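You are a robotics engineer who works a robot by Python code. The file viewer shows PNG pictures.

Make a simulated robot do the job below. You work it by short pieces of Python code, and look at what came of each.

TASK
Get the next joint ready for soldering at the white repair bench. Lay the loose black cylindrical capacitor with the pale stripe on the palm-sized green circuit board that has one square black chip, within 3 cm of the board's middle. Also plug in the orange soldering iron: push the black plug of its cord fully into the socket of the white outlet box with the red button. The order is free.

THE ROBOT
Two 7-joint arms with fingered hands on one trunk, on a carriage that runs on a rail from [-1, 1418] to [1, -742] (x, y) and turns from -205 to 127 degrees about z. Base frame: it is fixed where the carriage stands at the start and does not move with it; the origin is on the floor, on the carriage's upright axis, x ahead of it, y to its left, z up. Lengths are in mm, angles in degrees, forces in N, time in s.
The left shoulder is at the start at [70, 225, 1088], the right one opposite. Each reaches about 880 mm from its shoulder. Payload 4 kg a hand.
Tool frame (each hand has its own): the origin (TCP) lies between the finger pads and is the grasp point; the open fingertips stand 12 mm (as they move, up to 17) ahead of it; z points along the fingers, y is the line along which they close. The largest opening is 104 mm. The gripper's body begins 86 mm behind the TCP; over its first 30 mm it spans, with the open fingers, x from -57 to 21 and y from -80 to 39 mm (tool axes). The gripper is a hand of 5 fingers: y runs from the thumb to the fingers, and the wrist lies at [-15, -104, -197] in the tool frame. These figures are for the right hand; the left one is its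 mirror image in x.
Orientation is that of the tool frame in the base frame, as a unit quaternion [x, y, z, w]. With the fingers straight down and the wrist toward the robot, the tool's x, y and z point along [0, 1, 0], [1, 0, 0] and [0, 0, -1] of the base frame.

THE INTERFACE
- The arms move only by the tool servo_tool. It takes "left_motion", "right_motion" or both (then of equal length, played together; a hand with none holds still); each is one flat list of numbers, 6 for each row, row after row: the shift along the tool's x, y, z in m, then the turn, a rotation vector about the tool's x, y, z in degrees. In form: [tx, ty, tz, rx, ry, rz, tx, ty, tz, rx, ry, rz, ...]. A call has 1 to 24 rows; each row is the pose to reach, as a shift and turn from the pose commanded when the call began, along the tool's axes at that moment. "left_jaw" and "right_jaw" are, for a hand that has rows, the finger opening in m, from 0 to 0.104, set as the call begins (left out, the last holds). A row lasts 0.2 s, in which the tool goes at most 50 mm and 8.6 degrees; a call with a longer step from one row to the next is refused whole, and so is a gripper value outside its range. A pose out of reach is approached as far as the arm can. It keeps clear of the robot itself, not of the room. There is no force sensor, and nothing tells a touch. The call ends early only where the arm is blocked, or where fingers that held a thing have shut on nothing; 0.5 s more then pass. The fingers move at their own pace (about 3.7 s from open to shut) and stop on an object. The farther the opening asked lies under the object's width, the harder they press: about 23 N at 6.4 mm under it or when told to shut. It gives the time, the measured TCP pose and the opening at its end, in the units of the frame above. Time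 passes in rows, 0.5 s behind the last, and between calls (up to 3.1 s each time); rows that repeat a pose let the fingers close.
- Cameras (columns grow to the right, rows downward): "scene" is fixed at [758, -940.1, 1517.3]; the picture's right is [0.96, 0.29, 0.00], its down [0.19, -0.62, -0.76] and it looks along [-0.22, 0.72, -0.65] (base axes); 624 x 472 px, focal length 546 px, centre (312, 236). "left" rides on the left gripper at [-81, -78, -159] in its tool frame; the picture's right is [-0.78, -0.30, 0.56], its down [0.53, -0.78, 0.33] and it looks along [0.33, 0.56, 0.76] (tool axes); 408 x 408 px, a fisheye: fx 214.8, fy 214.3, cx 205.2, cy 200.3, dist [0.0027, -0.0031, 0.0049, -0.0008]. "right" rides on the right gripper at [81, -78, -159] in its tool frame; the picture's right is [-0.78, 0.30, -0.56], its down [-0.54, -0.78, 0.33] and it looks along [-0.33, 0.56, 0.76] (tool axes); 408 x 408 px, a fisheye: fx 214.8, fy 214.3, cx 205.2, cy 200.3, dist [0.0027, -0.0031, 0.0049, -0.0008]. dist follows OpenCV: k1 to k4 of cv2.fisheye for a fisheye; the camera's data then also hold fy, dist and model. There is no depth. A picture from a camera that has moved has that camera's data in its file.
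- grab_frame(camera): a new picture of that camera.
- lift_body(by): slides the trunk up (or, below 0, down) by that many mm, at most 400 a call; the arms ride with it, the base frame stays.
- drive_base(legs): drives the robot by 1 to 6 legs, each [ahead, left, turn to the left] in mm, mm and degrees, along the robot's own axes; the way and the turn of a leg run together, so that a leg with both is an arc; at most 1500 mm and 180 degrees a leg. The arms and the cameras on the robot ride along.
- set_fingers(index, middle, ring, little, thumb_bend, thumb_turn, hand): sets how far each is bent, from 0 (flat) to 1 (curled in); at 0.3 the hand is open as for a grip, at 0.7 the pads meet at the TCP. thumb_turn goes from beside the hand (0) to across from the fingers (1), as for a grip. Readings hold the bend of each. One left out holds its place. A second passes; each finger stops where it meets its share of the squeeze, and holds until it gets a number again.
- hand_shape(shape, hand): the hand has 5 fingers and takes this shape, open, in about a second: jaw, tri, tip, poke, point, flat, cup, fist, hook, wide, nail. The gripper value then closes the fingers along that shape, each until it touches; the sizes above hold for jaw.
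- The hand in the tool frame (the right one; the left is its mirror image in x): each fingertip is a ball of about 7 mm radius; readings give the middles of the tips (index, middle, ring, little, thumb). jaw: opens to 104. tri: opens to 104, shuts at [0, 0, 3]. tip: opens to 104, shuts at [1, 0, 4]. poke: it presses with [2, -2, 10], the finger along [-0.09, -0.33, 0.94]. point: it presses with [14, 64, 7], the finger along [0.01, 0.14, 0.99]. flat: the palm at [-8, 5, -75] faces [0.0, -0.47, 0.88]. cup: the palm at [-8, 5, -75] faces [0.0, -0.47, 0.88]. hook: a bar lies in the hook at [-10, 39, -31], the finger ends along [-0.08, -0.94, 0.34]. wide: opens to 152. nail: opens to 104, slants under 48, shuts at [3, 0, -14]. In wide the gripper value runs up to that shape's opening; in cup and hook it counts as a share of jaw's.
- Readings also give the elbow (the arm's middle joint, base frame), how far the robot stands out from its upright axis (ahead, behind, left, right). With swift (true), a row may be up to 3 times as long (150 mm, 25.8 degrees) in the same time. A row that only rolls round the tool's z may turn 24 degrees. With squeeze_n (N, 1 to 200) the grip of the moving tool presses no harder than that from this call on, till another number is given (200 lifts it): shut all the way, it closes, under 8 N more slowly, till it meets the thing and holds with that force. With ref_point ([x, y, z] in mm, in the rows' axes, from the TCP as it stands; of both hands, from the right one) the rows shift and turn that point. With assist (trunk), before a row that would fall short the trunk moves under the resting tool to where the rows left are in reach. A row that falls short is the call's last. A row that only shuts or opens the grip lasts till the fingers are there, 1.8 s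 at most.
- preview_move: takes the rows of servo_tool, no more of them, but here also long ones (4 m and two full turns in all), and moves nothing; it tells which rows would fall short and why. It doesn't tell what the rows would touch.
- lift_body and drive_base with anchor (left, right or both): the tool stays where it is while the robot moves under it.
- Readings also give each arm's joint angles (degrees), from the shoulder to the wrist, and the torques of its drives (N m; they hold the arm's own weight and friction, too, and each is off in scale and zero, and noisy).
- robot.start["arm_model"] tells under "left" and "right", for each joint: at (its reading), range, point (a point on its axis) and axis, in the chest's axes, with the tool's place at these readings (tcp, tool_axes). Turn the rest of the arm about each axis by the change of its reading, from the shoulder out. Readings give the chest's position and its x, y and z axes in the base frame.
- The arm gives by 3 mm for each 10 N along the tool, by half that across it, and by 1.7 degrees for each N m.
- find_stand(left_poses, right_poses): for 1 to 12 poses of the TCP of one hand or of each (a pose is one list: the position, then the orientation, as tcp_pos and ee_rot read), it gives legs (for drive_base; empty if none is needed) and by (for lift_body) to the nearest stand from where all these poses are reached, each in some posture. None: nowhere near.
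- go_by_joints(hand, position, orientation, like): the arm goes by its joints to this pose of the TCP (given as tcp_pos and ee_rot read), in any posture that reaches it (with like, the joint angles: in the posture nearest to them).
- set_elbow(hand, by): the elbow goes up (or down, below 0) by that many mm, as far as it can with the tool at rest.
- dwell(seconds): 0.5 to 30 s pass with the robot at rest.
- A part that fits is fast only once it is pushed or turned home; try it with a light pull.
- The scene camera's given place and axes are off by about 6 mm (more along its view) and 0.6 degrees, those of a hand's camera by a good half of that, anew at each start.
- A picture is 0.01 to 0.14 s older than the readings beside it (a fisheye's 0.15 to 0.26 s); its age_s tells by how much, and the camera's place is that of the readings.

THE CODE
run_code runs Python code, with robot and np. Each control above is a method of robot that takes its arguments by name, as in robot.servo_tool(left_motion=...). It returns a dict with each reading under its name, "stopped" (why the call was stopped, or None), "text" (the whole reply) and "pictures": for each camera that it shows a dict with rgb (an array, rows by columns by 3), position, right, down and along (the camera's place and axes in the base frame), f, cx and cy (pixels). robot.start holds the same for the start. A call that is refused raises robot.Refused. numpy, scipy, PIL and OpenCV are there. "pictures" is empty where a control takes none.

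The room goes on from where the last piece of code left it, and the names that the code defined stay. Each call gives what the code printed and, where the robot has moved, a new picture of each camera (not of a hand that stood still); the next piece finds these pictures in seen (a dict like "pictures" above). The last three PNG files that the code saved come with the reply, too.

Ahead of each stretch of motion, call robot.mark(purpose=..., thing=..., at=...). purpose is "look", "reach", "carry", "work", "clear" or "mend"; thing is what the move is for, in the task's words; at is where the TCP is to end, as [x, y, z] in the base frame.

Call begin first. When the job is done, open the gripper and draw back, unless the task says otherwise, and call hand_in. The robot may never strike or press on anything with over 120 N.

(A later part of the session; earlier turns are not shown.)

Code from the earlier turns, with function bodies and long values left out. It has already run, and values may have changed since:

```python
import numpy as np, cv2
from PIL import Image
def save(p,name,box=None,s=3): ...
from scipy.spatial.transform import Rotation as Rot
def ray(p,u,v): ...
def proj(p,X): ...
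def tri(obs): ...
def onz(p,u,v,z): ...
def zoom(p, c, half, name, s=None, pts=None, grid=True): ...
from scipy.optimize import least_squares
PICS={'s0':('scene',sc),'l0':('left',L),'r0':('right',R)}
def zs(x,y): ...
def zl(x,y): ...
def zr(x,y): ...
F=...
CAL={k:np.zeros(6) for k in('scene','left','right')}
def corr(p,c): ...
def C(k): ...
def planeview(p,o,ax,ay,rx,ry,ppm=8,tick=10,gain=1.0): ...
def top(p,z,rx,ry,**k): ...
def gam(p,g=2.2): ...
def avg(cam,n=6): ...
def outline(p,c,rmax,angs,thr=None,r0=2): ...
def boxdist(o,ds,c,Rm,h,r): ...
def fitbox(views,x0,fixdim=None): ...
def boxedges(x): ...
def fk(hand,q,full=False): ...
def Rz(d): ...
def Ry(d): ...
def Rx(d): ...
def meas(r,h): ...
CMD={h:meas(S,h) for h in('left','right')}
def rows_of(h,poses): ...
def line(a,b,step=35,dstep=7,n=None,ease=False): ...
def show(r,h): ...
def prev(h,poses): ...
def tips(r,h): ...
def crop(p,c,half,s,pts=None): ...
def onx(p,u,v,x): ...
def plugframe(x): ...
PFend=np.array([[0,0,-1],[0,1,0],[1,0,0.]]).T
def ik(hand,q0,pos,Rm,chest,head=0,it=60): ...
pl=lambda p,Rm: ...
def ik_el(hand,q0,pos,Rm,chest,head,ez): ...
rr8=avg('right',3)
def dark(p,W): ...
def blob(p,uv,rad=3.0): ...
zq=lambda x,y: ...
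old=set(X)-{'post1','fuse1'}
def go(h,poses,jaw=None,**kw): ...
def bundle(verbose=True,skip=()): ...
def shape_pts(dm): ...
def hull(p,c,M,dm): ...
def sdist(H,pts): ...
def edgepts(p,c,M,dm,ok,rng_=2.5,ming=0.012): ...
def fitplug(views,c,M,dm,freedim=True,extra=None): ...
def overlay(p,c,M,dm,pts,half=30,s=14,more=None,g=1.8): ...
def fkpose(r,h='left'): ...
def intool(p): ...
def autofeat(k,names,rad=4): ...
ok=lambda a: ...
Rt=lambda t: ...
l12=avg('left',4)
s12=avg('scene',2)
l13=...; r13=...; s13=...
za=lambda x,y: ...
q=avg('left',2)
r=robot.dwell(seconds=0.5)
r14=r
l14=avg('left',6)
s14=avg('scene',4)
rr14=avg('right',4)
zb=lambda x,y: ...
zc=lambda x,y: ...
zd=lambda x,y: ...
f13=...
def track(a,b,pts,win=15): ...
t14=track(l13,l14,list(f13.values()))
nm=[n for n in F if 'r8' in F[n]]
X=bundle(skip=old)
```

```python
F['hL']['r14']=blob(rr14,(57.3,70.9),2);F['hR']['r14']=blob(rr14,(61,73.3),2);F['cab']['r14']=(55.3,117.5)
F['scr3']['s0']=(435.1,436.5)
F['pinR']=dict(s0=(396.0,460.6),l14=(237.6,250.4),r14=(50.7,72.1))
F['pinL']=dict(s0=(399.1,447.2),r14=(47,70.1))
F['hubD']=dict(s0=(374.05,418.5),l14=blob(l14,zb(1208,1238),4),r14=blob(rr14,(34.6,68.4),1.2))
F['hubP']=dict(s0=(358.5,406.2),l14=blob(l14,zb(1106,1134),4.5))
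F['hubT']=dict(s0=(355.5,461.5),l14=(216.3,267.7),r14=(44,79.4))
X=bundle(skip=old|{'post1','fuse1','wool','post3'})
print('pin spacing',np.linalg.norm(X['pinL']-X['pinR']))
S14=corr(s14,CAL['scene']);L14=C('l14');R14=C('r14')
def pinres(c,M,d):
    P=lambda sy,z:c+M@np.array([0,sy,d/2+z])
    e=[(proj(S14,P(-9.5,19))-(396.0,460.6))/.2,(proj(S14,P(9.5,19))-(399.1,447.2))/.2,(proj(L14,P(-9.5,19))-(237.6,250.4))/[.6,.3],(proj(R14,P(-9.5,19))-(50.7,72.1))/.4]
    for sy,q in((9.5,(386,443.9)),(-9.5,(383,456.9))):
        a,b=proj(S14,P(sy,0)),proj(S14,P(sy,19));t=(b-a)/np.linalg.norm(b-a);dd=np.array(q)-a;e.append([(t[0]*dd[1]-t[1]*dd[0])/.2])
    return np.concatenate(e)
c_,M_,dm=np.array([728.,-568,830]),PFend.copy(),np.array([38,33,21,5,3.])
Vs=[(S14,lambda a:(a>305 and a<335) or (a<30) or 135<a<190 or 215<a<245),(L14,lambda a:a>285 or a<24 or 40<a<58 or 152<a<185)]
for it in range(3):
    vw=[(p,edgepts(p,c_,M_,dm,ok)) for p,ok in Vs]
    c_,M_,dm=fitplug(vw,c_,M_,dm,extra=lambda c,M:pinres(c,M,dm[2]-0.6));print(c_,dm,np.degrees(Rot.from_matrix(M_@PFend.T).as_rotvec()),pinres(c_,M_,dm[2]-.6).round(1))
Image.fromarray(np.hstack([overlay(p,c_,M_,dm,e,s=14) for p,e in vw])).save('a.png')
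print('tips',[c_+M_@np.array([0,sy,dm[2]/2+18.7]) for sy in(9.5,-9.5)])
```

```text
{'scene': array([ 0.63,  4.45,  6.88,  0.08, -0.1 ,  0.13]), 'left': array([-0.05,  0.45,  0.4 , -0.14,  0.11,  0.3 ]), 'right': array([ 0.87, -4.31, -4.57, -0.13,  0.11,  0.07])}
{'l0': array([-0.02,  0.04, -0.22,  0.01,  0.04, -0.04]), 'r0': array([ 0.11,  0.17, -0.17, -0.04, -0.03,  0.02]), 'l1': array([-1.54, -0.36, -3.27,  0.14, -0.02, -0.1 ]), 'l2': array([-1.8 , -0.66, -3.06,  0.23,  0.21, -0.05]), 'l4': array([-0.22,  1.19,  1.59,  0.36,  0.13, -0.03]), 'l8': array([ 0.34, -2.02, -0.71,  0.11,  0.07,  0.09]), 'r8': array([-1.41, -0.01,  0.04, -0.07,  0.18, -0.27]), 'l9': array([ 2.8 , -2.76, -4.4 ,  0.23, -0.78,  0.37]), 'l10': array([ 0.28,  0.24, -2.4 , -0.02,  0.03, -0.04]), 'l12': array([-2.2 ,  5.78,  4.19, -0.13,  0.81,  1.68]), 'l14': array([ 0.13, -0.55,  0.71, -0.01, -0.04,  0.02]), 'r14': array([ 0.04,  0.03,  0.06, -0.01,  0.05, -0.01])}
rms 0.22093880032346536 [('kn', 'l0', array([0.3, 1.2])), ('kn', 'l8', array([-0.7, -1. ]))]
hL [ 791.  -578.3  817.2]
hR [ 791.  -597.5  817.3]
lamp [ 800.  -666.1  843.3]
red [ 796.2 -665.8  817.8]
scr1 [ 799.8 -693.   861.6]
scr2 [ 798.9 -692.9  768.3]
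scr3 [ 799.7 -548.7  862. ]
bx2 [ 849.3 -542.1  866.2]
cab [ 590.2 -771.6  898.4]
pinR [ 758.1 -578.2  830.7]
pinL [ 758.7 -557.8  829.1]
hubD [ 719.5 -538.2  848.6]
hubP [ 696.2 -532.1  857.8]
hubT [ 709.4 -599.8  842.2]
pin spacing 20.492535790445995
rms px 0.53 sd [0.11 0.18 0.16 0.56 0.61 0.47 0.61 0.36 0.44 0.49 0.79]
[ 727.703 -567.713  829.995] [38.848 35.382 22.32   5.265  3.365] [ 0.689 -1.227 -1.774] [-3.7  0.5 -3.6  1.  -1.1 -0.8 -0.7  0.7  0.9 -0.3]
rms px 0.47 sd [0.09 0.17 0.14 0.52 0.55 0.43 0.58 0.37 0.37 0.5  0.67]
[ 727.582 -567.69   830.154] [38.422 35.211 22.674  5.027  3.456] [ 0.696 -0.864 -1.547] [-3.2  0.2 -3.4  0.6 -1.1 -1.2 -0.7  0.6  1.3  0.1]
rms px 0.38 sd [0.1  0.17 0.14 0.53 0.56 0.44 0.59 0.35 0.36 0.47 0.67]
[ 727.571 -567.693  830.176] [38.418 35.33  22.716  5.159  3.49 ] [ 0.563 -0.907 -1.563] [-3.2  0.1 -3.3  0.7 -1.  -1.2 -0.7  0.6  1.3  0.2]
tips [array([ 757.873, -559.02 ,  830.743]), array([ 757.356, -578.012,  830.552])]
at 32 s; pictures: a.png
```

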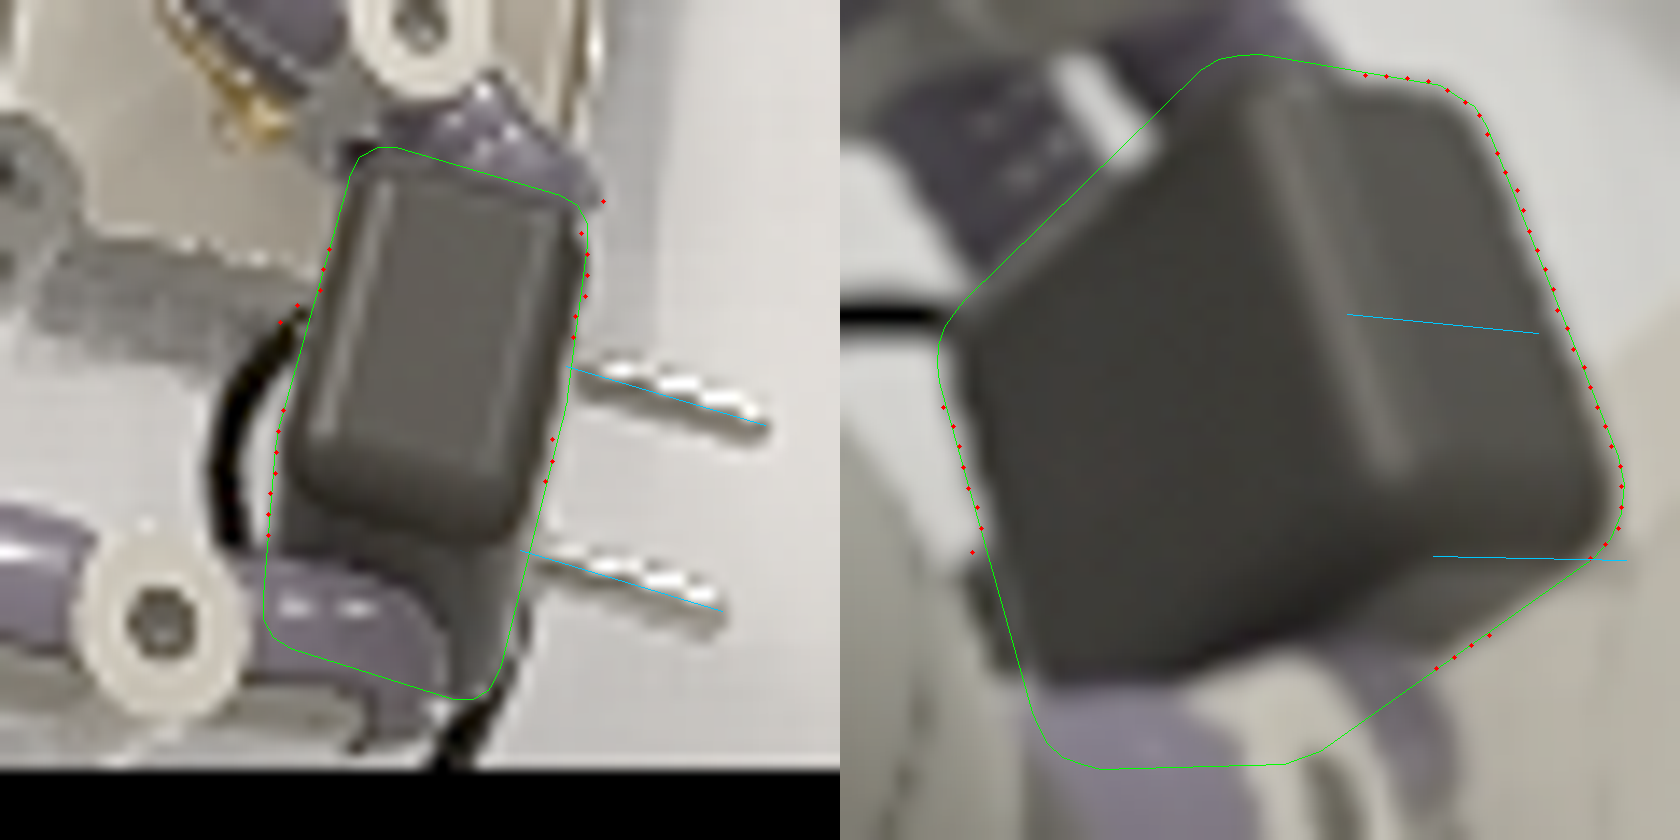

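```python
tipmid=np.array([758.2,-568.5,830.6]);Mplug=M_.copy();cplug=c_.copy();DM2=dm.copy()
p0,R0=CMD['left']
tip_t=R0.T@(tipmid-p0);c_t=R0.T@(cplug-p0);M_t=R0.T@Mplug
Rin=PFend@M_t.T
H=(X['hL']+X['hR'])/2;print(H,tip_t)
def at(depth,dy=0,dz=0):return (H+np.array([depth,dy,dz])-Rin@tip_t,Rin)
robot.mark(purpose='carry',thing='black plug of the soldering iron',at=[float(v) for v in at(-5)[0]])
mid=line(CMD['left'],at(-20,5,3.5),n=2)
r=go('left',mid+[at(-12,1,.7),at(-7),at(-5)])
r=robot.dwell(seconds=0.5);LAST=r;r15=r
l15=avg('left',6);s15=avg('scene',3);rr15=avg('right',3);PICS['l15']=('left',l15)
autofeat('l15',['hL','hR'][1:]+['lamp'],5)
zoom(gam(l15,1.3),(232,245),30,'a.png',s=18)
zoom(gam(s15,1.5),(410,450),30,'b.png',s=16)
zoom(l15,(204,204),204,'c.png',s=3,pts=proj(C('l15'),np.array([X[n] for n in X])))
```

```text
[ 791.031 -587.895  817.22 ] [-10.289  -2.5    32.621]
t 33.2 stopped None
tcp [ 752.  -587.3  816.2] err [ 0.2 -1.  -0.9] rot err [0.22 0.16 0.04] w 26.6
_fingertips [[-8.9, 20.3, 4.2], [9.2, 20.9, 3.8], [25.1, -4.2, -66.9], [37.2, -5.8, -69.7], [1.4, -23.7, 2.6]]
_bend [0.6, 0.6, 1.0, 1.0, 0.57, 1.0]
_joint angles [37.0, -0.7, -33.9, 68.5, -52.8, -75.4, 154.7]
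_joint torques [17.49, -2.34, 1.48, 6.04, -0.8, 0.4, 0.12]
_elbow [289.2, -531.2, 822.1]
chest [1.1, -742.7, 1086.9] [3.3, -744.9, -0.0]
hR [-10.4  -1.8];lamp [0.8 1.2];a.png origin 202 215 scale 18
b.png origin 380 420 scale 16
c.png origin 0 0 scale 3
at 34 s; pictures: scene, left, a.png, b.png, c.png
```

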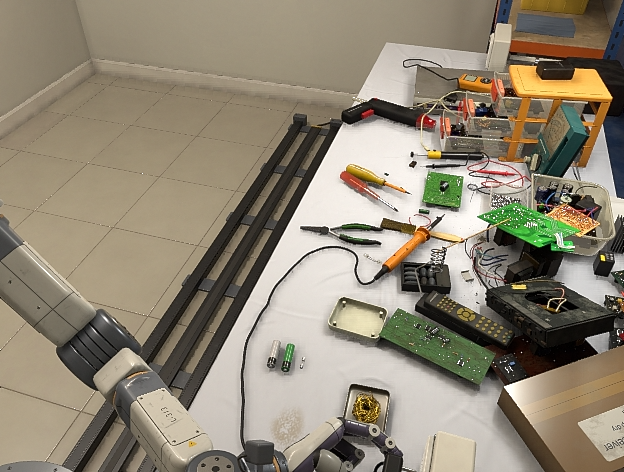

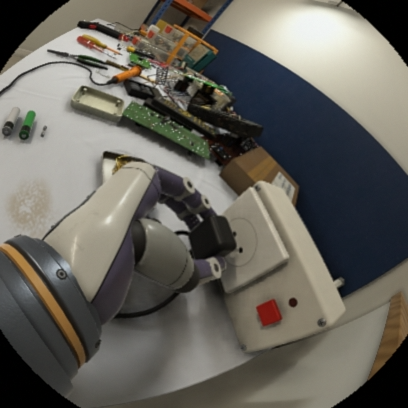

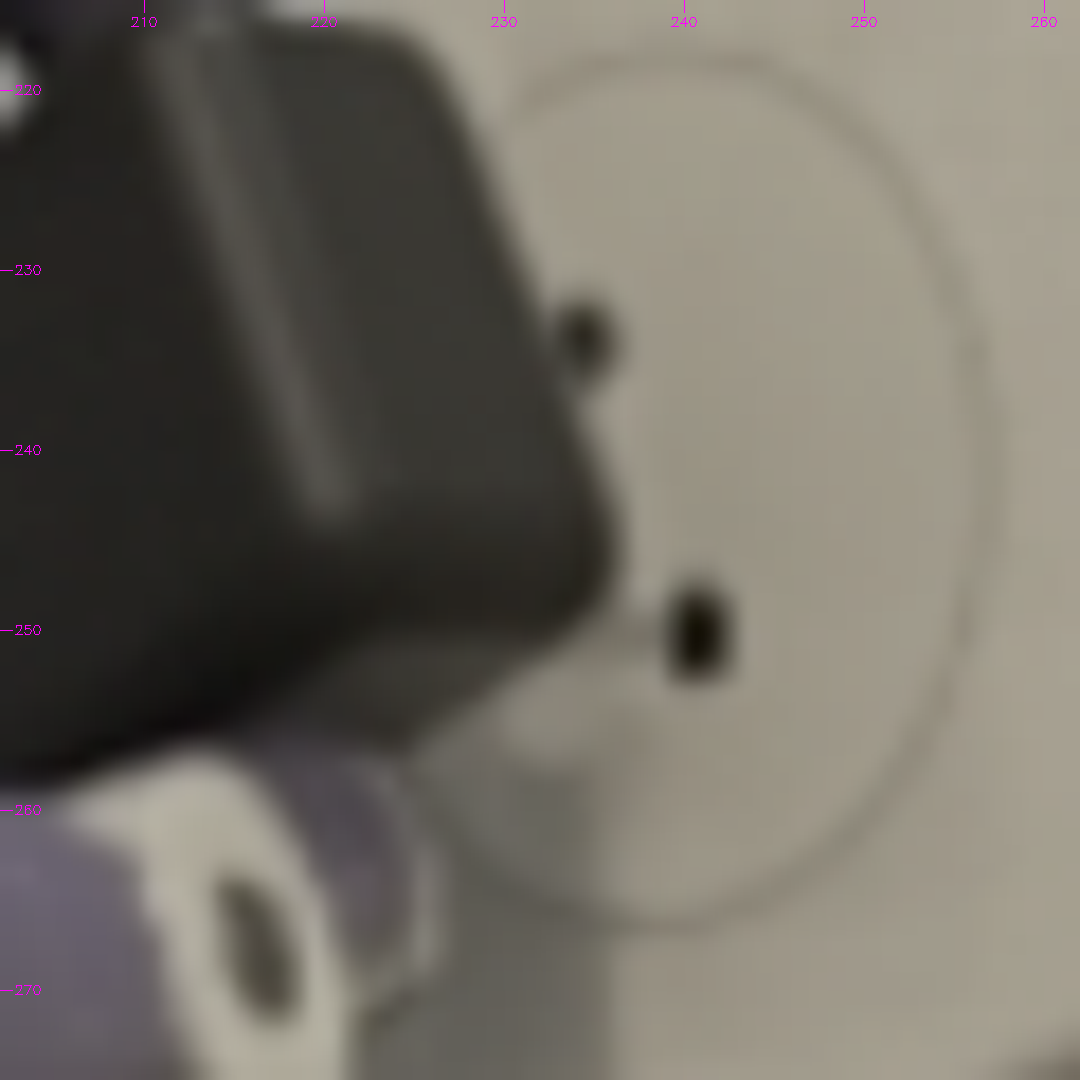

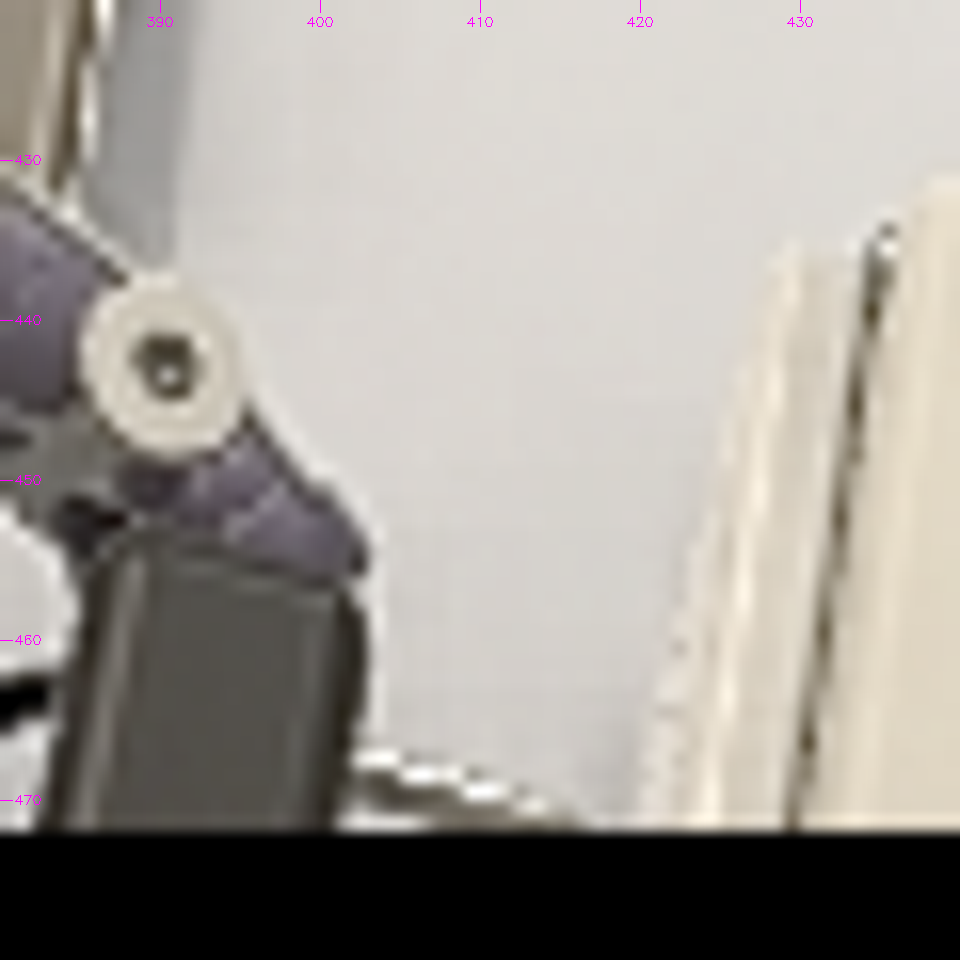

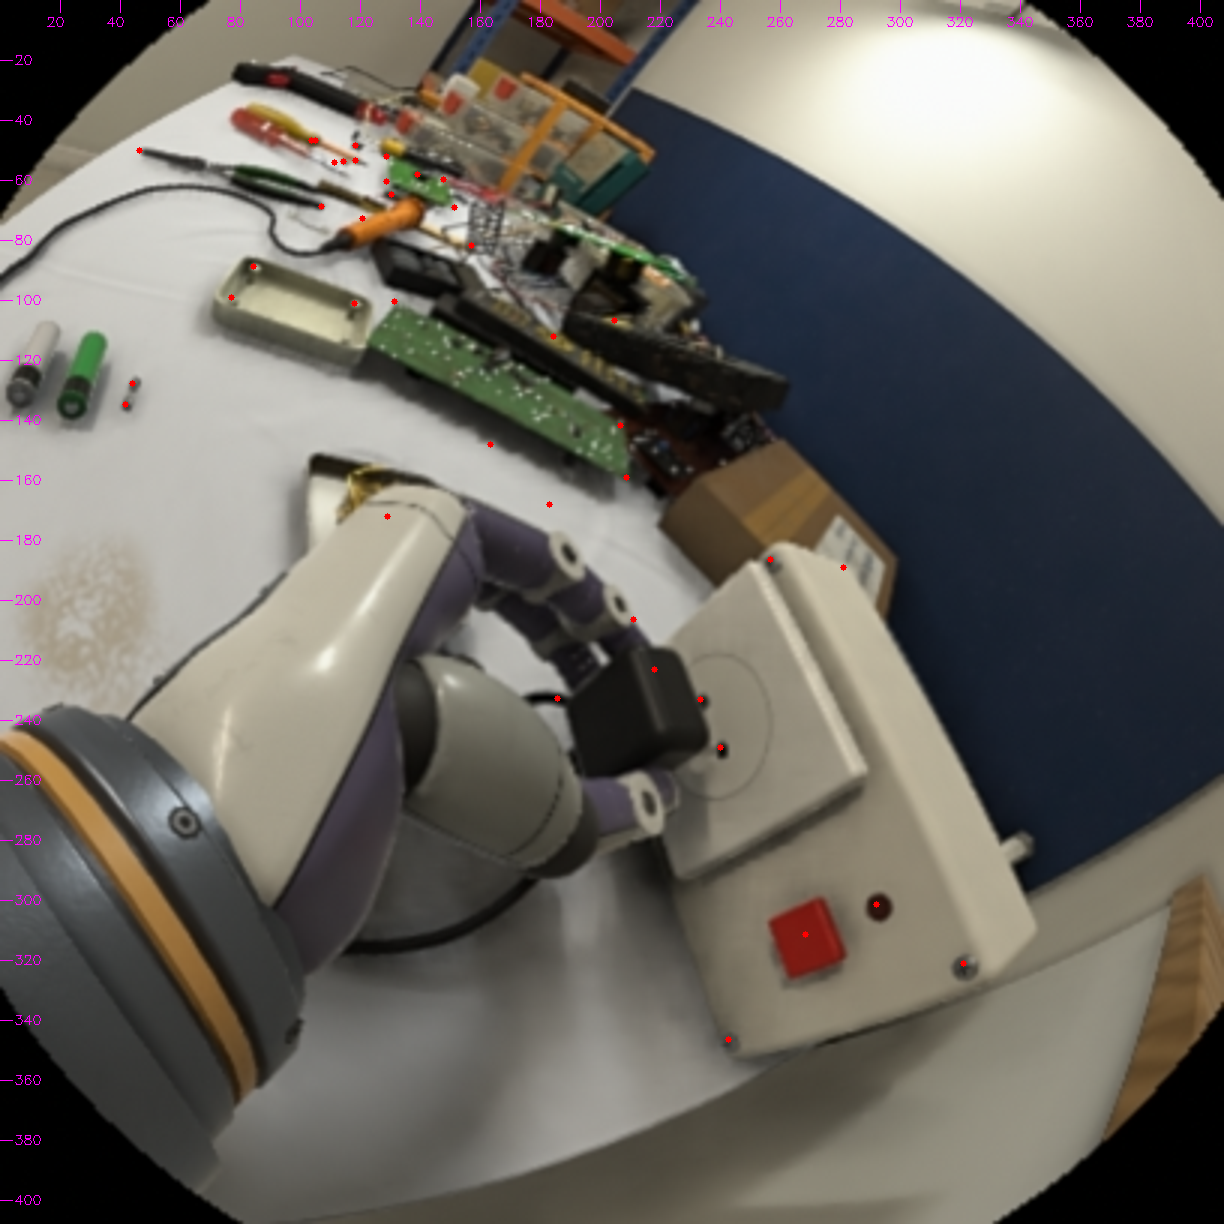

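```python
F['hR'].pop('l15');F['lamp'].pop('l15')
def campose(pic,ref,refpts,fixed={}):
    # track landmarks from a reference picture by warping, then solve the camera pose
    q=corr(pic,CAL['left']);nm=list(refpts)
    ga,gb=[cv2.cvtColor(p['rgb'],cv2.COLOR_RGB2GRAY) for p in(ref,pic)]
    p0=(np.array([refpts[n] for n in nm],np.float32)-.5).reshape(-1,1,2);p1=(proj(q,np.array([X[n] for n in nm]))-.5).astype(np.float32).reshape(-1,1,2)
    p1,st,_=cv2.calcOpticalFlowPyrLK(ga,gb,p0,p1.copy(),winSize=(11,11),maxLevel=0,criteria=(3,50,.001),flags=cv2.OPTFLOW_USE_INITIAL_FLOW)
    ob=dict(zip(nm,p1.reshape(-1,2)+.5));ob.update(fixed);nm=list(ob)
    W=np.array([X[n] for n in nm]);U=np.array([ob[n] for n in nm]);wt=np.array([.15 if n in fixed else .4 for n in nm])[:,None]
    s=least_squares(lambda x:np.r_[((proj(corr(pic,CAL['left']+x),W)-U)/wt).ravel(),x/[2,2,2,.4,.4,.4]],np.zeros(6),loss='cauchy')
    print('dev',s.x.round(2),{n:e.round(1).tolist() for n,e in zip(nm,proj(corr(pic,CAL['left']+s.x),W)-U)})
    return corr(pic,CAL['left']+s.x),ob
refpts={n:F[n]['l14'] for n in('lamp','scr1','scr2','scr3','post1','post2','fuse1','fuse2','gb2','pltip','plh','brown','tag','remote')}
L15,ob15=campose(l15,l14,refpts,dict(hR=(240.75,250.2),hL=(234.4,233.8),lamp=blob(l15,(293,302.5),6)))
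cm=lambda q:np.array([q['right'],q['down'],q['along']]).T
tip_c=cm(L14).T@(tipmid-L14['position']);M_c=cm(L14).T@Mplug
def plugnow(q):return q['position']+cm(q)@tip_c,cm(q)@M_c
tp,Mn=plugnow(L15);print('tip-hole',tp-H,np.degrees(Rot.from_matrix(Mn@PFend.T).as_rotvec()))
print('left pin in scene',proj(C('s0'),np.array([tp+Mn@[0,9.5,z] for z in(-18,-10,0)])))
hd=L15['position']+cm(L15)@cm(L14).T@(X['hubD']-L14['position']);print('hub',proj(C('s0'),hd),(380+165/16,420+365/16))
```

```text
dev [-0.12 -0.29  0.31  0.15 -0.2  -0.1 ] {'lamp': [-0.1, -0.0], 'scr1': [0.5, -0.1], 'scr2': [-0.1, 0.2], 'scr3': [-0.2, -0.4], 'post1': [0.3, -0.3], 'post2': [0.1, 0.0], 'fuse1': [0.1, 0.3], 'fuse2': [0.0, -0.1], 'gb2': [-0.8, -0.7], 'pltip': [-0.3, 0.1], 'plh': [0.1, -0.2], 'brown': [0.1, 0.3], 'tag': [-1.3, 0.0], 'remote': [-0.6, -0.3], 'hR': [0.1, 0.0], 'hL': [0.0, 0.4]}
tip-hole [-5.15   0.107  0.053] [0.198 0.246 0.192]
left pin in scene [[402.331 468.106]
 [408.46  469.865]
 [416.164 472.075]]
hub [390.366 442.677] (390.3125, 442.8125)
at 34 s; pictures: none, as the robot has not moved
```

```python
robot.mark(purpose='work',thing='black plug into the socket of the white outlet box',at=[float(v) for v in at(20)[0]])
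r=go('left',[at(d) for d in(-2.5,0,2,4,6)]);r16=r
l16=avg('left',4);s16=avg('scene',3)
print(fkpose(r)[0]-fkpose(r15)[0])
Image.fromarray(np.hstack([crop(gam(l16,1.3),(225,240),35,12),crop(gam(s16,1.5),(410,445),28,15)])).save('a.png')
```

```text
t 35.0 stopped None
tcp [ 760.6 -587.   817.6] err [-2.2 -0.7  0.5] rot err [0.22 0.26 0.04] w 26.6
_fingertips [[-8.9, 20.3, 4.2], [9.2, 20.9, 3.8], [25.1, -4.2, -66.9], [37.2, -5.8, -69.7], [-0.1, -24.0, 3.0]]
_bend [0.6, 0.6, 1.0, 1.0, 0.57, 1.0]
_joint angles [38.6, -1.2, -33.6, 65.5, -52.7, -74.2, 155.5]
_joint torques [19.42, -1.9, 2.21, 5.95, -0.94, 0.47, 0.11]
_elbow [295.6, -534.4, 827.9]
chest [0.4, -742.4, 1086.4] [3.3, -745.0, -0.0]
[ 9.819  0.283 -0.087]
/tmp/_t.jpg origin 190 205 scale 12
/tmp/_t.jpg origin 382 417 scale 15
at 35 s; pictures: scene, left, a.png
```

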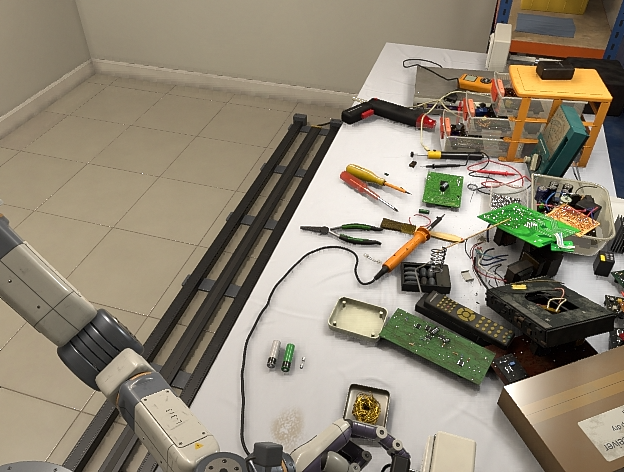

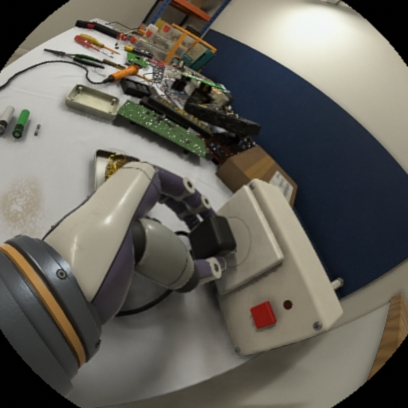

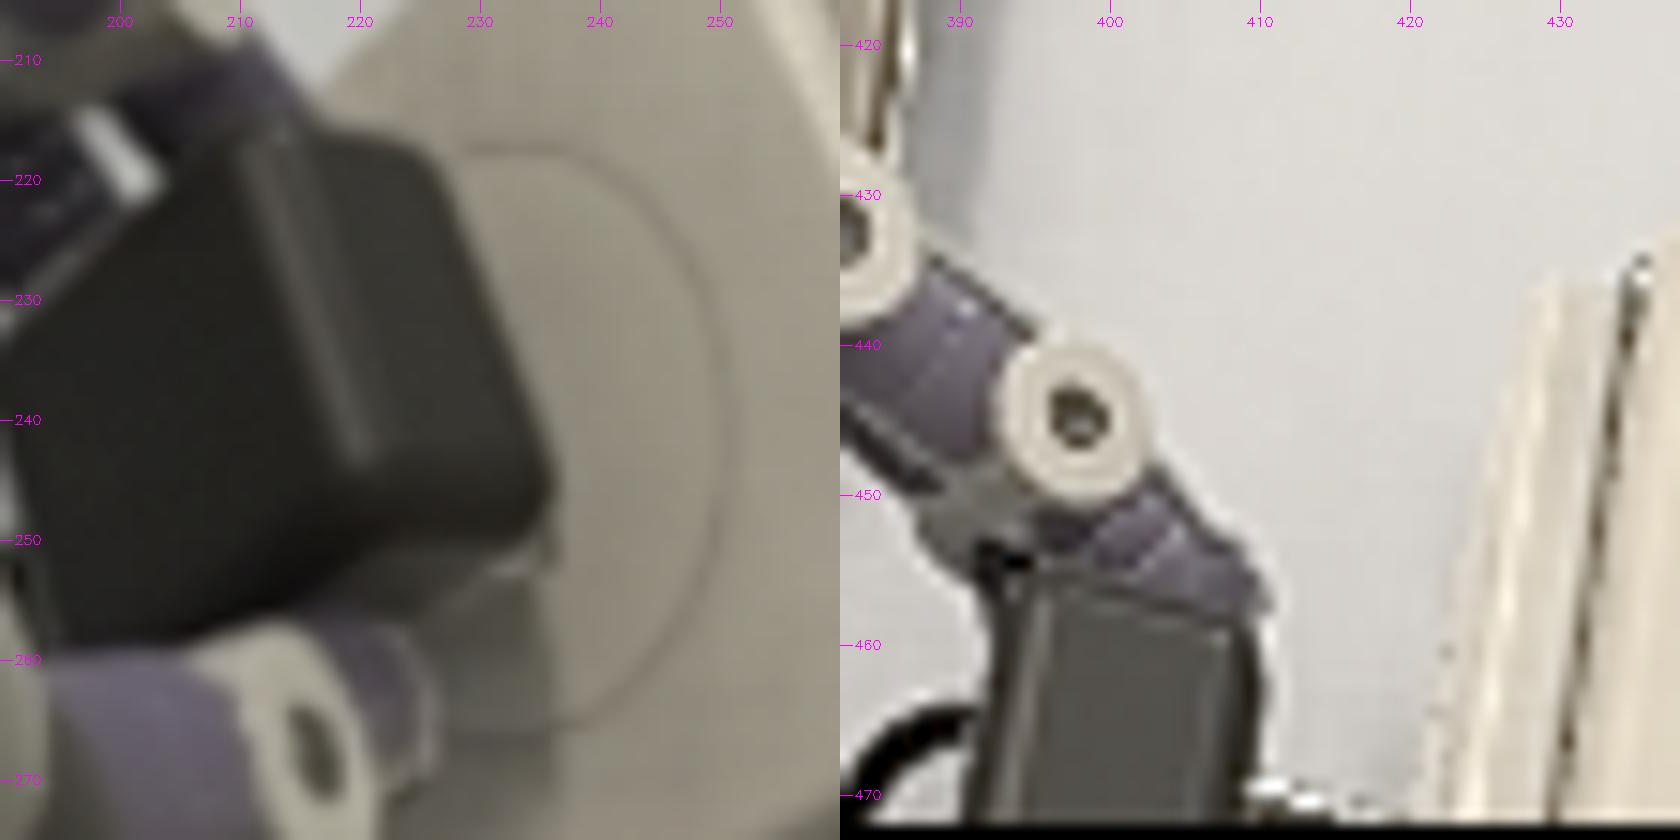

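```python
r=go('left',[at(d) for d in(9,12,15,17.5,19.5,21,21)]);r17=r
l17=avg('left',4);s17=avg('scene',3)
print(fkpose(r)[0]-fkpose(r15)[0])
Image.fromarray(np.hstack([crop(gam(l17,1.3),(225,240),35,12),crop(gam(s17,1.5),(410,445),28,15)])).save('a.png')
refpts={n:ob15[n] for n in('lamp','scr1','scr2','scr3','post1','post2','fuse1','fuse2','pltip','plh','brown')}
L17,ob17=campose(l17,l15,refpts,dict(lamp=blob(l17,proj(corr(l17,CAL['left']),X['lamp']),6.5)))
tp,Mn=plugnow(L17);print('tip-hole',tp-H,np.degrees(Rot.from_matrix(Mn@PFend.T).as_rotvec()))
```

```text
t 36.5 stopped None
tcp [ 771.7 -586.9  817. ] err [-6.1 -0.6 -0.1] rot err [ 0.03  0.25 -0.1 ] w 26.8
_fingertips [[-8.9, 20.3, 4.2], [9.2, 20.9, 3.8], [25.1, -4.2, -66.9], [37.2, -5.8, -69.7], [0.9, -23.8, 3.1]]
_bend [0.6, 0.6, 1.0, 1.0, 0.58, 1.0]
_joint angles [41.9, -0.2, -37.3, 61.5, -49.2, -74.8, 158.4]
_joint torques [23.46, -1.56, 2.61, 6.26, -1.13, 1.95, -0.01]
_elbow [311.5, -533.3, 843.8]
chest [-0.3, -741.9, 1087.4] [3.3, -744.9, -0.0]
clock: 36.5
left_tcp_pos: [771.7, -586.9, 817.0]
left_ee_rot: [-0.013, 0.807, 0.004, 0.59]
left_gripper_width: 26.8
left_shape: tri
left_bend: [0.6, 0.6, 1.0, 1.0, 0.58, 1.0]
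left_fingertips: [[-8.9, 20.3, 4.2], [9.2, 20.9, 3.8], [25.1, -4.2, -66.9], [37.2, -5.8, -69.7], [0.9, -23.8, 3.1]]
left_joint angles: [41.9, -0.2, -37.3, 61.5, -49.2, -74.8, 158.4]
left_joint torques: [23.46, -1.56, 2.61, 6.26, -1.13, 1.95, -0.01]
left_elbow: [311.5, -533.3, 843.8]
right_tcp_pos: [403.9, -1097.1, 1162.4]
right_ee_rot: [0.707, 0.708, 0.0, 0.001]
right_gripper_width: 103.6
right_shape: jaw
right_bend: [0.3, 0.3, 0.3, 0.3, 0.3, 0.97]
right_fingertips: [[5.5, 57.8, 3.1], [-10.7, 59.0, 3.8], [-28.5, 58.9, -0.3], [-43.0, 56.8, -18.8], [0.4, -59.7, 1.9]]
right_joint angles: [13.6, 114.0, 24.7, 116.0, -70.3, 80.0, -145.9]
right_joint torques: [3.67, 12.26, 5.1, -6.36, -0.54, -0.66, 0.12]
right_elbow: [53.6, -1274.2, 1235.1]
left joints allow a turn about the tool's z of: [220.0, -60.0]
trunk travel left (down, up): [-582.0, 358.0]
robot x, y, heading: [3.3, -744.9, -0.0]
stands out: [788.0, 228.0, 2381.0, 611.0]
chest position: [-0.3, -741.9, 1087.4]
chest axes: [[1.0, 0.0001, 0.0022], [-0.0001, 1.0, 0.0], [-0.0022, 0.0, 1.0]]
[21.135  0.383  0.541]
/tmp/_t.jpg origin 190 205 scale 12
/tmp/_t.jpg origin 382 417 scale 15
dev [-0.7  -0.61 -0.06  0.08 -0.07  0.04] {'lamp': [0.0, 0.1], 'scr1': [0.4, -0.1], 'scr2': [-0.6, -0.2], 'scr3': [-0.4, -0.1], 'post1': [0.3, -0.2], 'post2': [0.1, 0.1], 'fuse1': [0.3, 0.9], 'fuse2': [0.0, -0.1], 'pltip': [-0.3, -0.1], 'plh': [-0.1, -0.2], 'brown': [-0.1, 0.3]}
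tip-hole [13.705  0.157  0.314] [0.021 0.194 0.21 ]
at 37 s; pictures: scene, left, a.png
```

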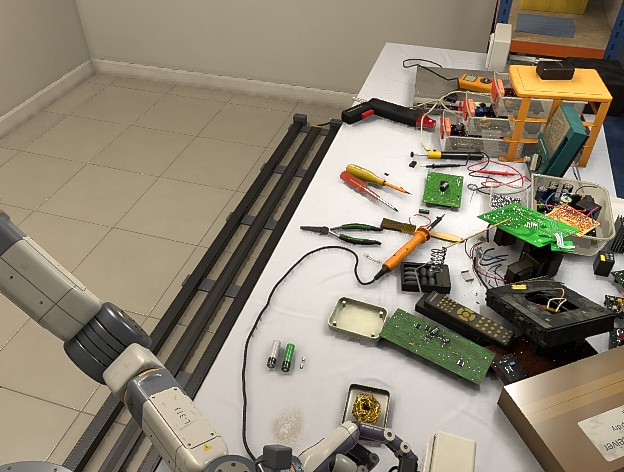

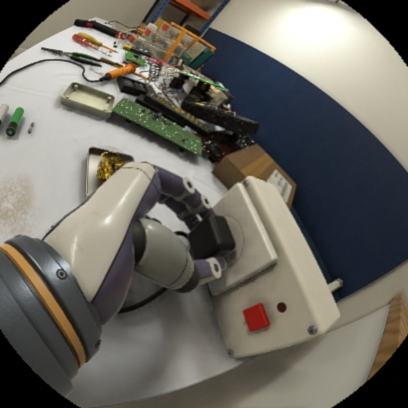

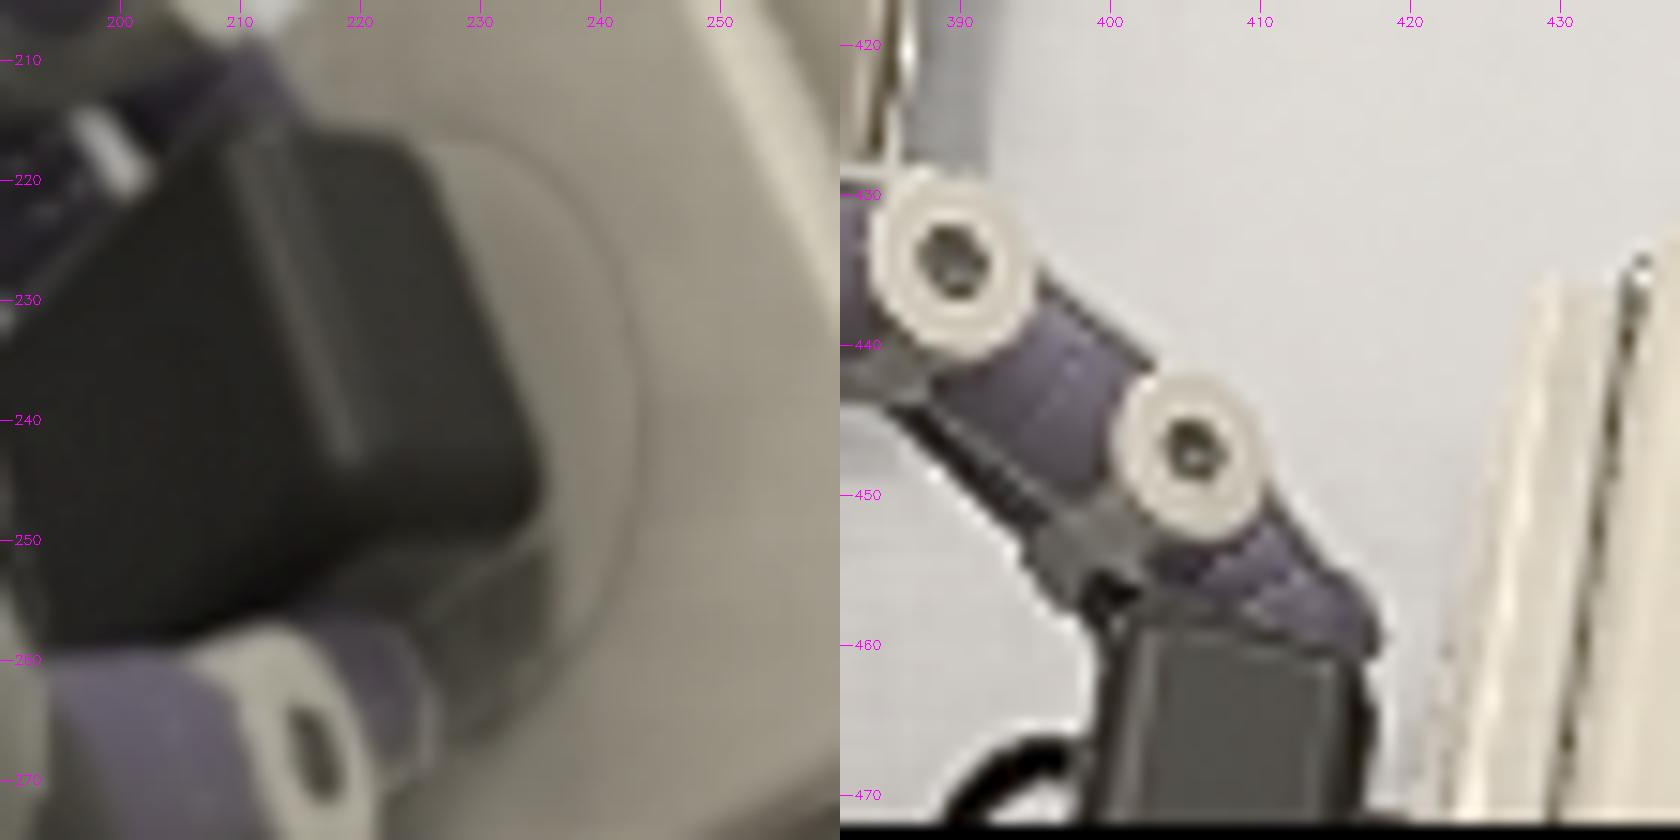

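```python
print('index front',onz(C('s0'),418.2,459,824),'plug face',onz(C('s0'),418,466,803))
r=go('left',[at(d) for d in(23,25,27,28.5,28.5)]);r18=r
l18=avg('left',4);s18=avg('scene',3)
print(fkpose(r)[0]-fkpose(r15)[0])
Image.fromarray(np.hstack([crop(gam(l18,1.3),(225,240),35,12),crop(gam(s18,1.5),(410,445),28,15)])).save('a.png')
L18,ob18=campose(l18,l15,refpts,dict(lamp=blob(l18,proj(corr(l18,CAL['left']),X['lamp']),6.5)))
tp,Mn=plugnow(L18);print('tip-hole',tp-H,np.degrees(Rot.from_matrix(Mn@PFend.T).as_rotvec()))
```

```text
index front [ 785.4 -563.6  824. ] plug face [ 787.5 -561.9  803. ]
t 37.6 stopped None
tcp [ 776.8 -586.   817.2] err [-8.5  0.3  0.1] rot err [-0.1   0.41  0.09] w 27.1
_fingertips [[-8.9, 20.3, 4.2], [9.2, 20.9, 3.8], [25.1, -4.2, -66.9], [37.2, -5.8, -69.7], [0.9, -23.8, 3.1]]
_bend [0.6, 0.6, 1.0, 1.0, 0.58, 1.0]
_joint angles [42.8, -0.7, -37.1, 59.5, -49.1, -74.0, 159.0]
_joint torques [24.95, -2.12, 2.48, 5.51, -1.2, 2.42, 0.05]
_elbow [313.2, -532.7, 849.0]
chest [-1.5, -741.8, 1086.9] [3.3, -744.9, -0.0]
clock: 37.6
left_tcp_pos: [776.8, -586.0, 817.2]
left_ee_rot: [-0.015, 0.808, 0.004, 0.589]
left_gripper_width: 27.1
left_shape: tri
left_bend: [0.6, 0.6, 1.0, 1.0, 0.58, 1.0]
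left_fingertips: [[-8.9, 20.3, 4.2], [9.2, 20.9, 3.8], [25.1, -4.2, -66.9], [37.2, -5.8, -69.7], [0.9, -23.8, 3.1]]
left_joint angles: [42.8, -0.7, -37.1, 59.5, -49.1, -74.0, 159.0]
left_joint torques: [24.95, -2.12, 2.48, 5.51, -1.2, 2.42, 0.05]
left_elbow: [313.2, -532.7, 849.0]
right_tcp_pos: [403.6, -1098.1, 1162.4]
right_ee_rot: [0.707, 0.707, 0.001, 0.001]
right_gripper_width: 103.6
right_shape: jaw
right_bend: [0.3, 0.3, 0.3, 0.3, 0.3, 0.97]
right_fingertips: [[5.5, 57.8, 3.1], [-10.7, 59.0, 3.8], [-28.5, 58.9, -0.3], [-43.0, 56.8, -18.8], [0.4, -59.7, 1.9]]
right_joint angles: [13.6, 114.0, 24.7, 116.0, -70.3, 80.0, -145.9]
right_joint torques: [4.25, 11.57, 4.9, -5.63, -0.52, -0.65, 0.12]
right_elbow: [53.6, -1274.2, 1235.1]
left joints allow a turn about the tool's z of: [220.0, -60.0]
trunk travel left (down, up): [-582.0, 358.0]
robot x, y, heading: [3.3, -744.9, -0.0]
stands out: [793.0, 228.0, 2381.0, 611.0]
chest position: [-1.5, -741.8, 1086.9]
chest axes: [[1.0, 0.0001, 0.0029], [-0.0001, 1.0, -0.0001], [-0.0029, 0.0001, 1.0]]
[25.703  0.227 -0.788]
/tmp/_t.jpg origin 190 205 scale 12
/tmp/_t.jpg origin 382 417 scale 15
dev [-0.66 -0.74  0.2   0.09 -0.05  0.  ] {'lamp': [-0.0, 0.0], 'scr1': [0.5, -0.1], 'scr2': [-0.2, -0.1], 'scr3': [-0.3, -0.2], 'post1': [0.3, -0.2], 'post2': [0.1, 0.2], 'fuse1': [0.3, 0.9], 'fuse2': [0.1, -0.0], 'pltip': [-0.3, -0.1], 'plh': [-0.2, -0.3], 'brown': [-0.1, 0.2]}
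tip-hole [19.433  0.531  0.568] [-0.069  0.224  0.257]
at 38 s; pictures: scene, left, a.png
```

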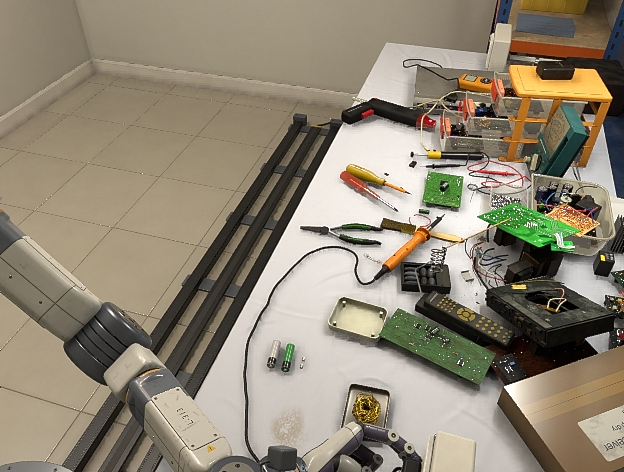

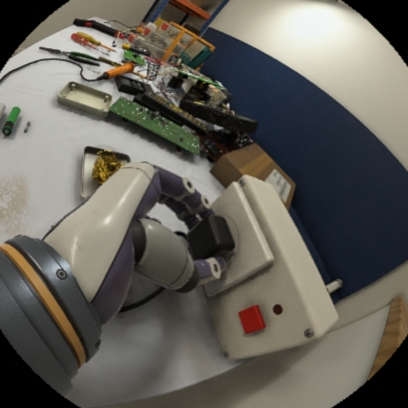

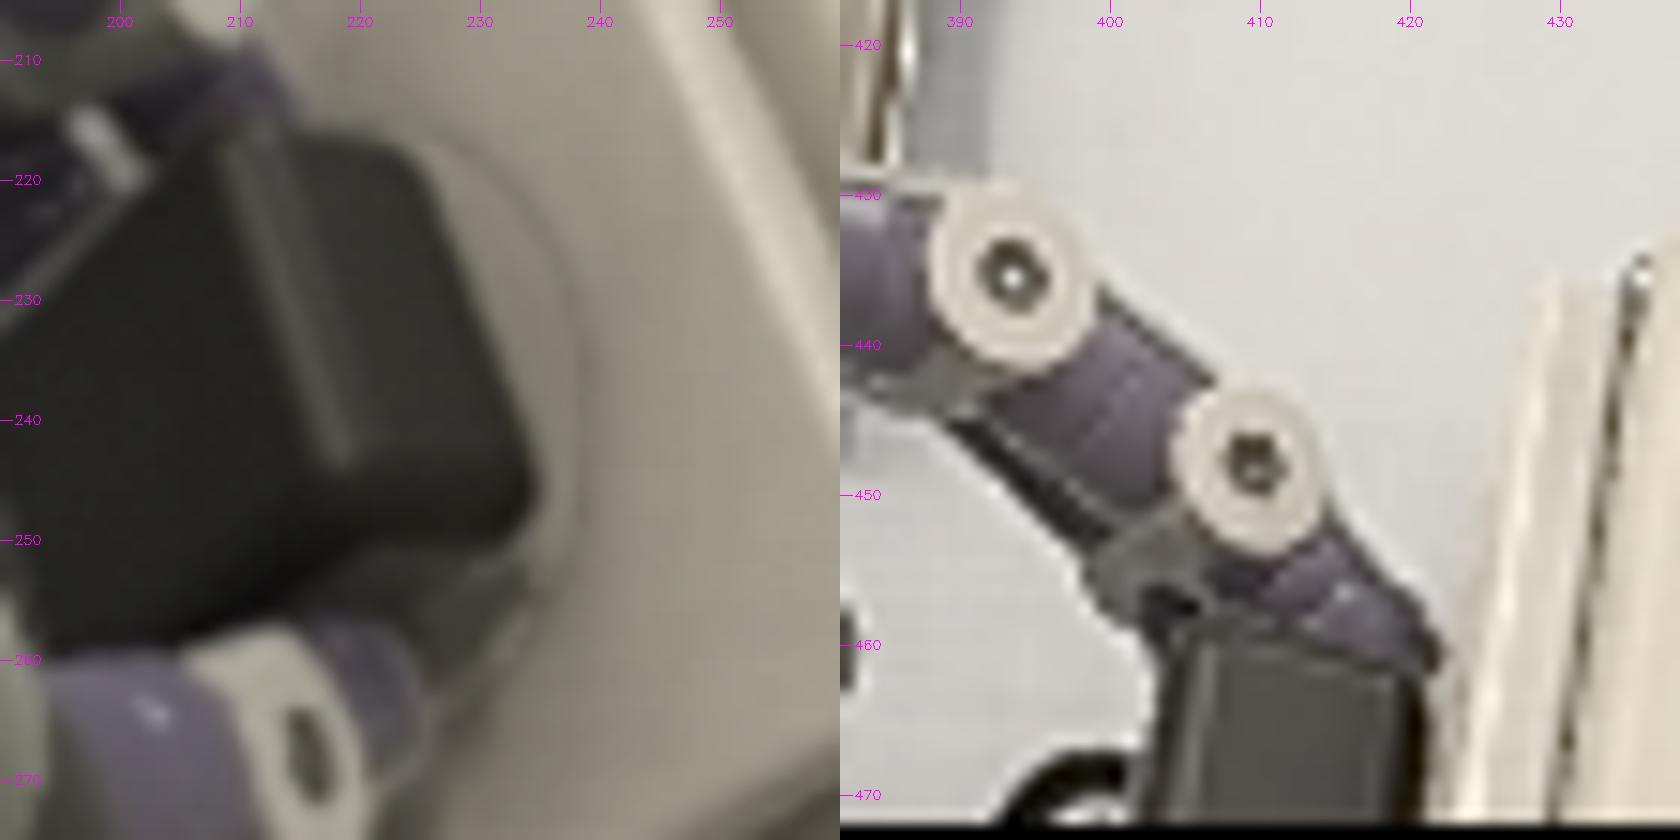

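```python
r=go('left',[at(d) for d in(30.3,31.5,31.5)]);r19=r
l19=avg('left',4);s19=avg('scene',3)
print(fkpose(r)[0]-fkpose(r15)[0])
Image.fromarray(np.hstack([crop(gam(l19,1.3),(225,240),35,12),crop(gam(s19,1.5),(410,445),28,15)])).save('a.png')
L19,ob19=campose(l19,l15,refpts,dict(lamp=blob(l19,proj(corr(l19,CAL['left']),X['lamp']),6.5)))
tp,Mn=plugnow(L19);print('tip-hole',tp-H)
def backedge(sp,x0):
    q=corr(sp,CAL['scene']);xs=np.arange(x0-5,x0+27,.1)
    v=np.mean([dark(q,np.c_[xs,np.full_like(xs,y),np.full_like(xs,833)]) for y in(-579,-580,-581,-582,-583)],0)
    d=np.gradient(v);i=np.argmax(v<100);j=len(v)-np.argmax(v[::-1]<100)-1
    return round(xs[i],1),round(xs[j],1)
for nme,sp,x0 in(('-5',s15,745),('16',s16,755),('17',s17,764),('18',s18,768),('19',s19,769)):print(nme,backedge(sp,x0))
Image.fromarray(np.vstack([top(corr(sp,CAL['scene']),833,(735,815),(-590,-555),ppm=12,gain=1.5) for sp in(s15,s18,s19)])).save('b.png')
```

```text
t 38.3 stopped None
tcp [ 777.1 -585.8  817.4] err [-11.2   0.5   0.3] rot err [-0.17  0.41  0.18] w 26.9
_fingertips [[-8.9, 20.3, 4.2], [9.2, 20.9, 3.8], [25.1, -4.2, -66.9], [37.2, -5.8, -69.7], [0.9, -23.8, 3.1]]
_bend [0.6, 0.6, 1.0, 1.0, 0.58, 1.0]
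_joint angles [43.0, -0.8, -37.0, 59.2, -49.1, -74.0, 159.1]
_joint torques [26.9, -1.28, 3.02, 5.96, -1.36, 3.07, 0.07]
_elbow [313.9, -536.0, 847.0]
chest [-2.5, -742.9, 1087.4] [3.3, -744.9, -0.0]
clock: 38.3
left_tcp_pos: [777.1, -585.8, 817.4]
left_ee_rot: [-0.016, 0.808, 0.004, 0.589]
left_gripper_width: 26.9
left_shape: tri
left_bend: [0.6, 0.6, 1.0, 1.0, 0.58, 1.0]
left_fingertips: [[-8.9, 20.3, 4.2], [9.2, 20.9, 3.8], [25.1, -4.2, -66.9], [37.2, -5.8, -69.7], [0.9, -23.8, 3.1]]
left_joint angles: [43.0, -0.8, -37.0, 59.2, -49.1, -74.0, 159.1]
left_joint torques: [26.9, -1.28, 3.02, 5.96, -1.36, 3.07, 0.07]
left_elbow: [313.9, -536.0, 847.0]
right_tcp_pos: [402.2, -1097.5, 1162.1]
right_ee_rot: [0.707, 0.707, 0.001, 0.001]
right_gripper_width: 103.6
right_shape: jaw
right_bend: [0.3, 0.3, 0.3, 0.3, 0.3, 0.97]
right_fingertips: [[5.5, 57.8, 3.1], [-10.7, 59.0, 3.8], [-28.5, 58.9, -0.3], [-43.0, 56.8, -18.8], [0.4, -59.7, 1.9]]
right_joint angles: [13.6, 114.0, 24.7, 116.0, -70.3, 80.0, -145.9]
right_joint torques: [3.82, 11.74, 5.27, -5.87, -0.52, -0.68, 0.05]
right_elbow: [53.6, -1274.2, 1235.1]
left joints allow a turn about the tool's z of: [220.0, -60.0]
trunk travel left (down, up): [-582.0, 358.0]
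robot x, y, heading: [3.3, -744.9, -0.0]
stands out: [793.0, 228.0, 2381.0, 611.0]
chest position: [-2.5, -742.9, 1087.4]
chest axes: [[1.0, 0.0001, 0.0036], [-0.0001, 1.0, 0.0], [-0.0036, 0.0, 1.0]]
[25.813 -0.37   0.898]
/tmp/_t.jpg origin 190 205 scale 12
/tmp/_t.jpg origin 382 417 scale 15
dev [-0.81 -0.54 -0.01  0.12  0.01  0.01] {'lamp': [-0.0, 0.1], 'scr1': [0.5, -0.1], 'scr2': [-0.1, -0.1], 'scr3': [-0.3, -0.2], 'post1': [0.1, -0.3], 'post2': [0.1, 0.1], 'fuse1': [0.4, 0.4], 'fuse2': [0.0, -0.0], 'pltip': [-0.5, -0.2], 'plh': [0.0, -0.2], 'brown': [-0.1, 0.2]}
tip-hole [19.727  0.519  0.756]
-5 (np.float64(744.0), np.float64(767.2))
16 (np.float64(753.2), np.float64(776.4))
17 (np.float64(762.6), np.float64(786.0))
18 (np.float64(767.6), np.float64(791.1))
19 (np.float64(767.6), np.float64(791.2))
at 38 s; pictures: scene, a.png, b.png
```

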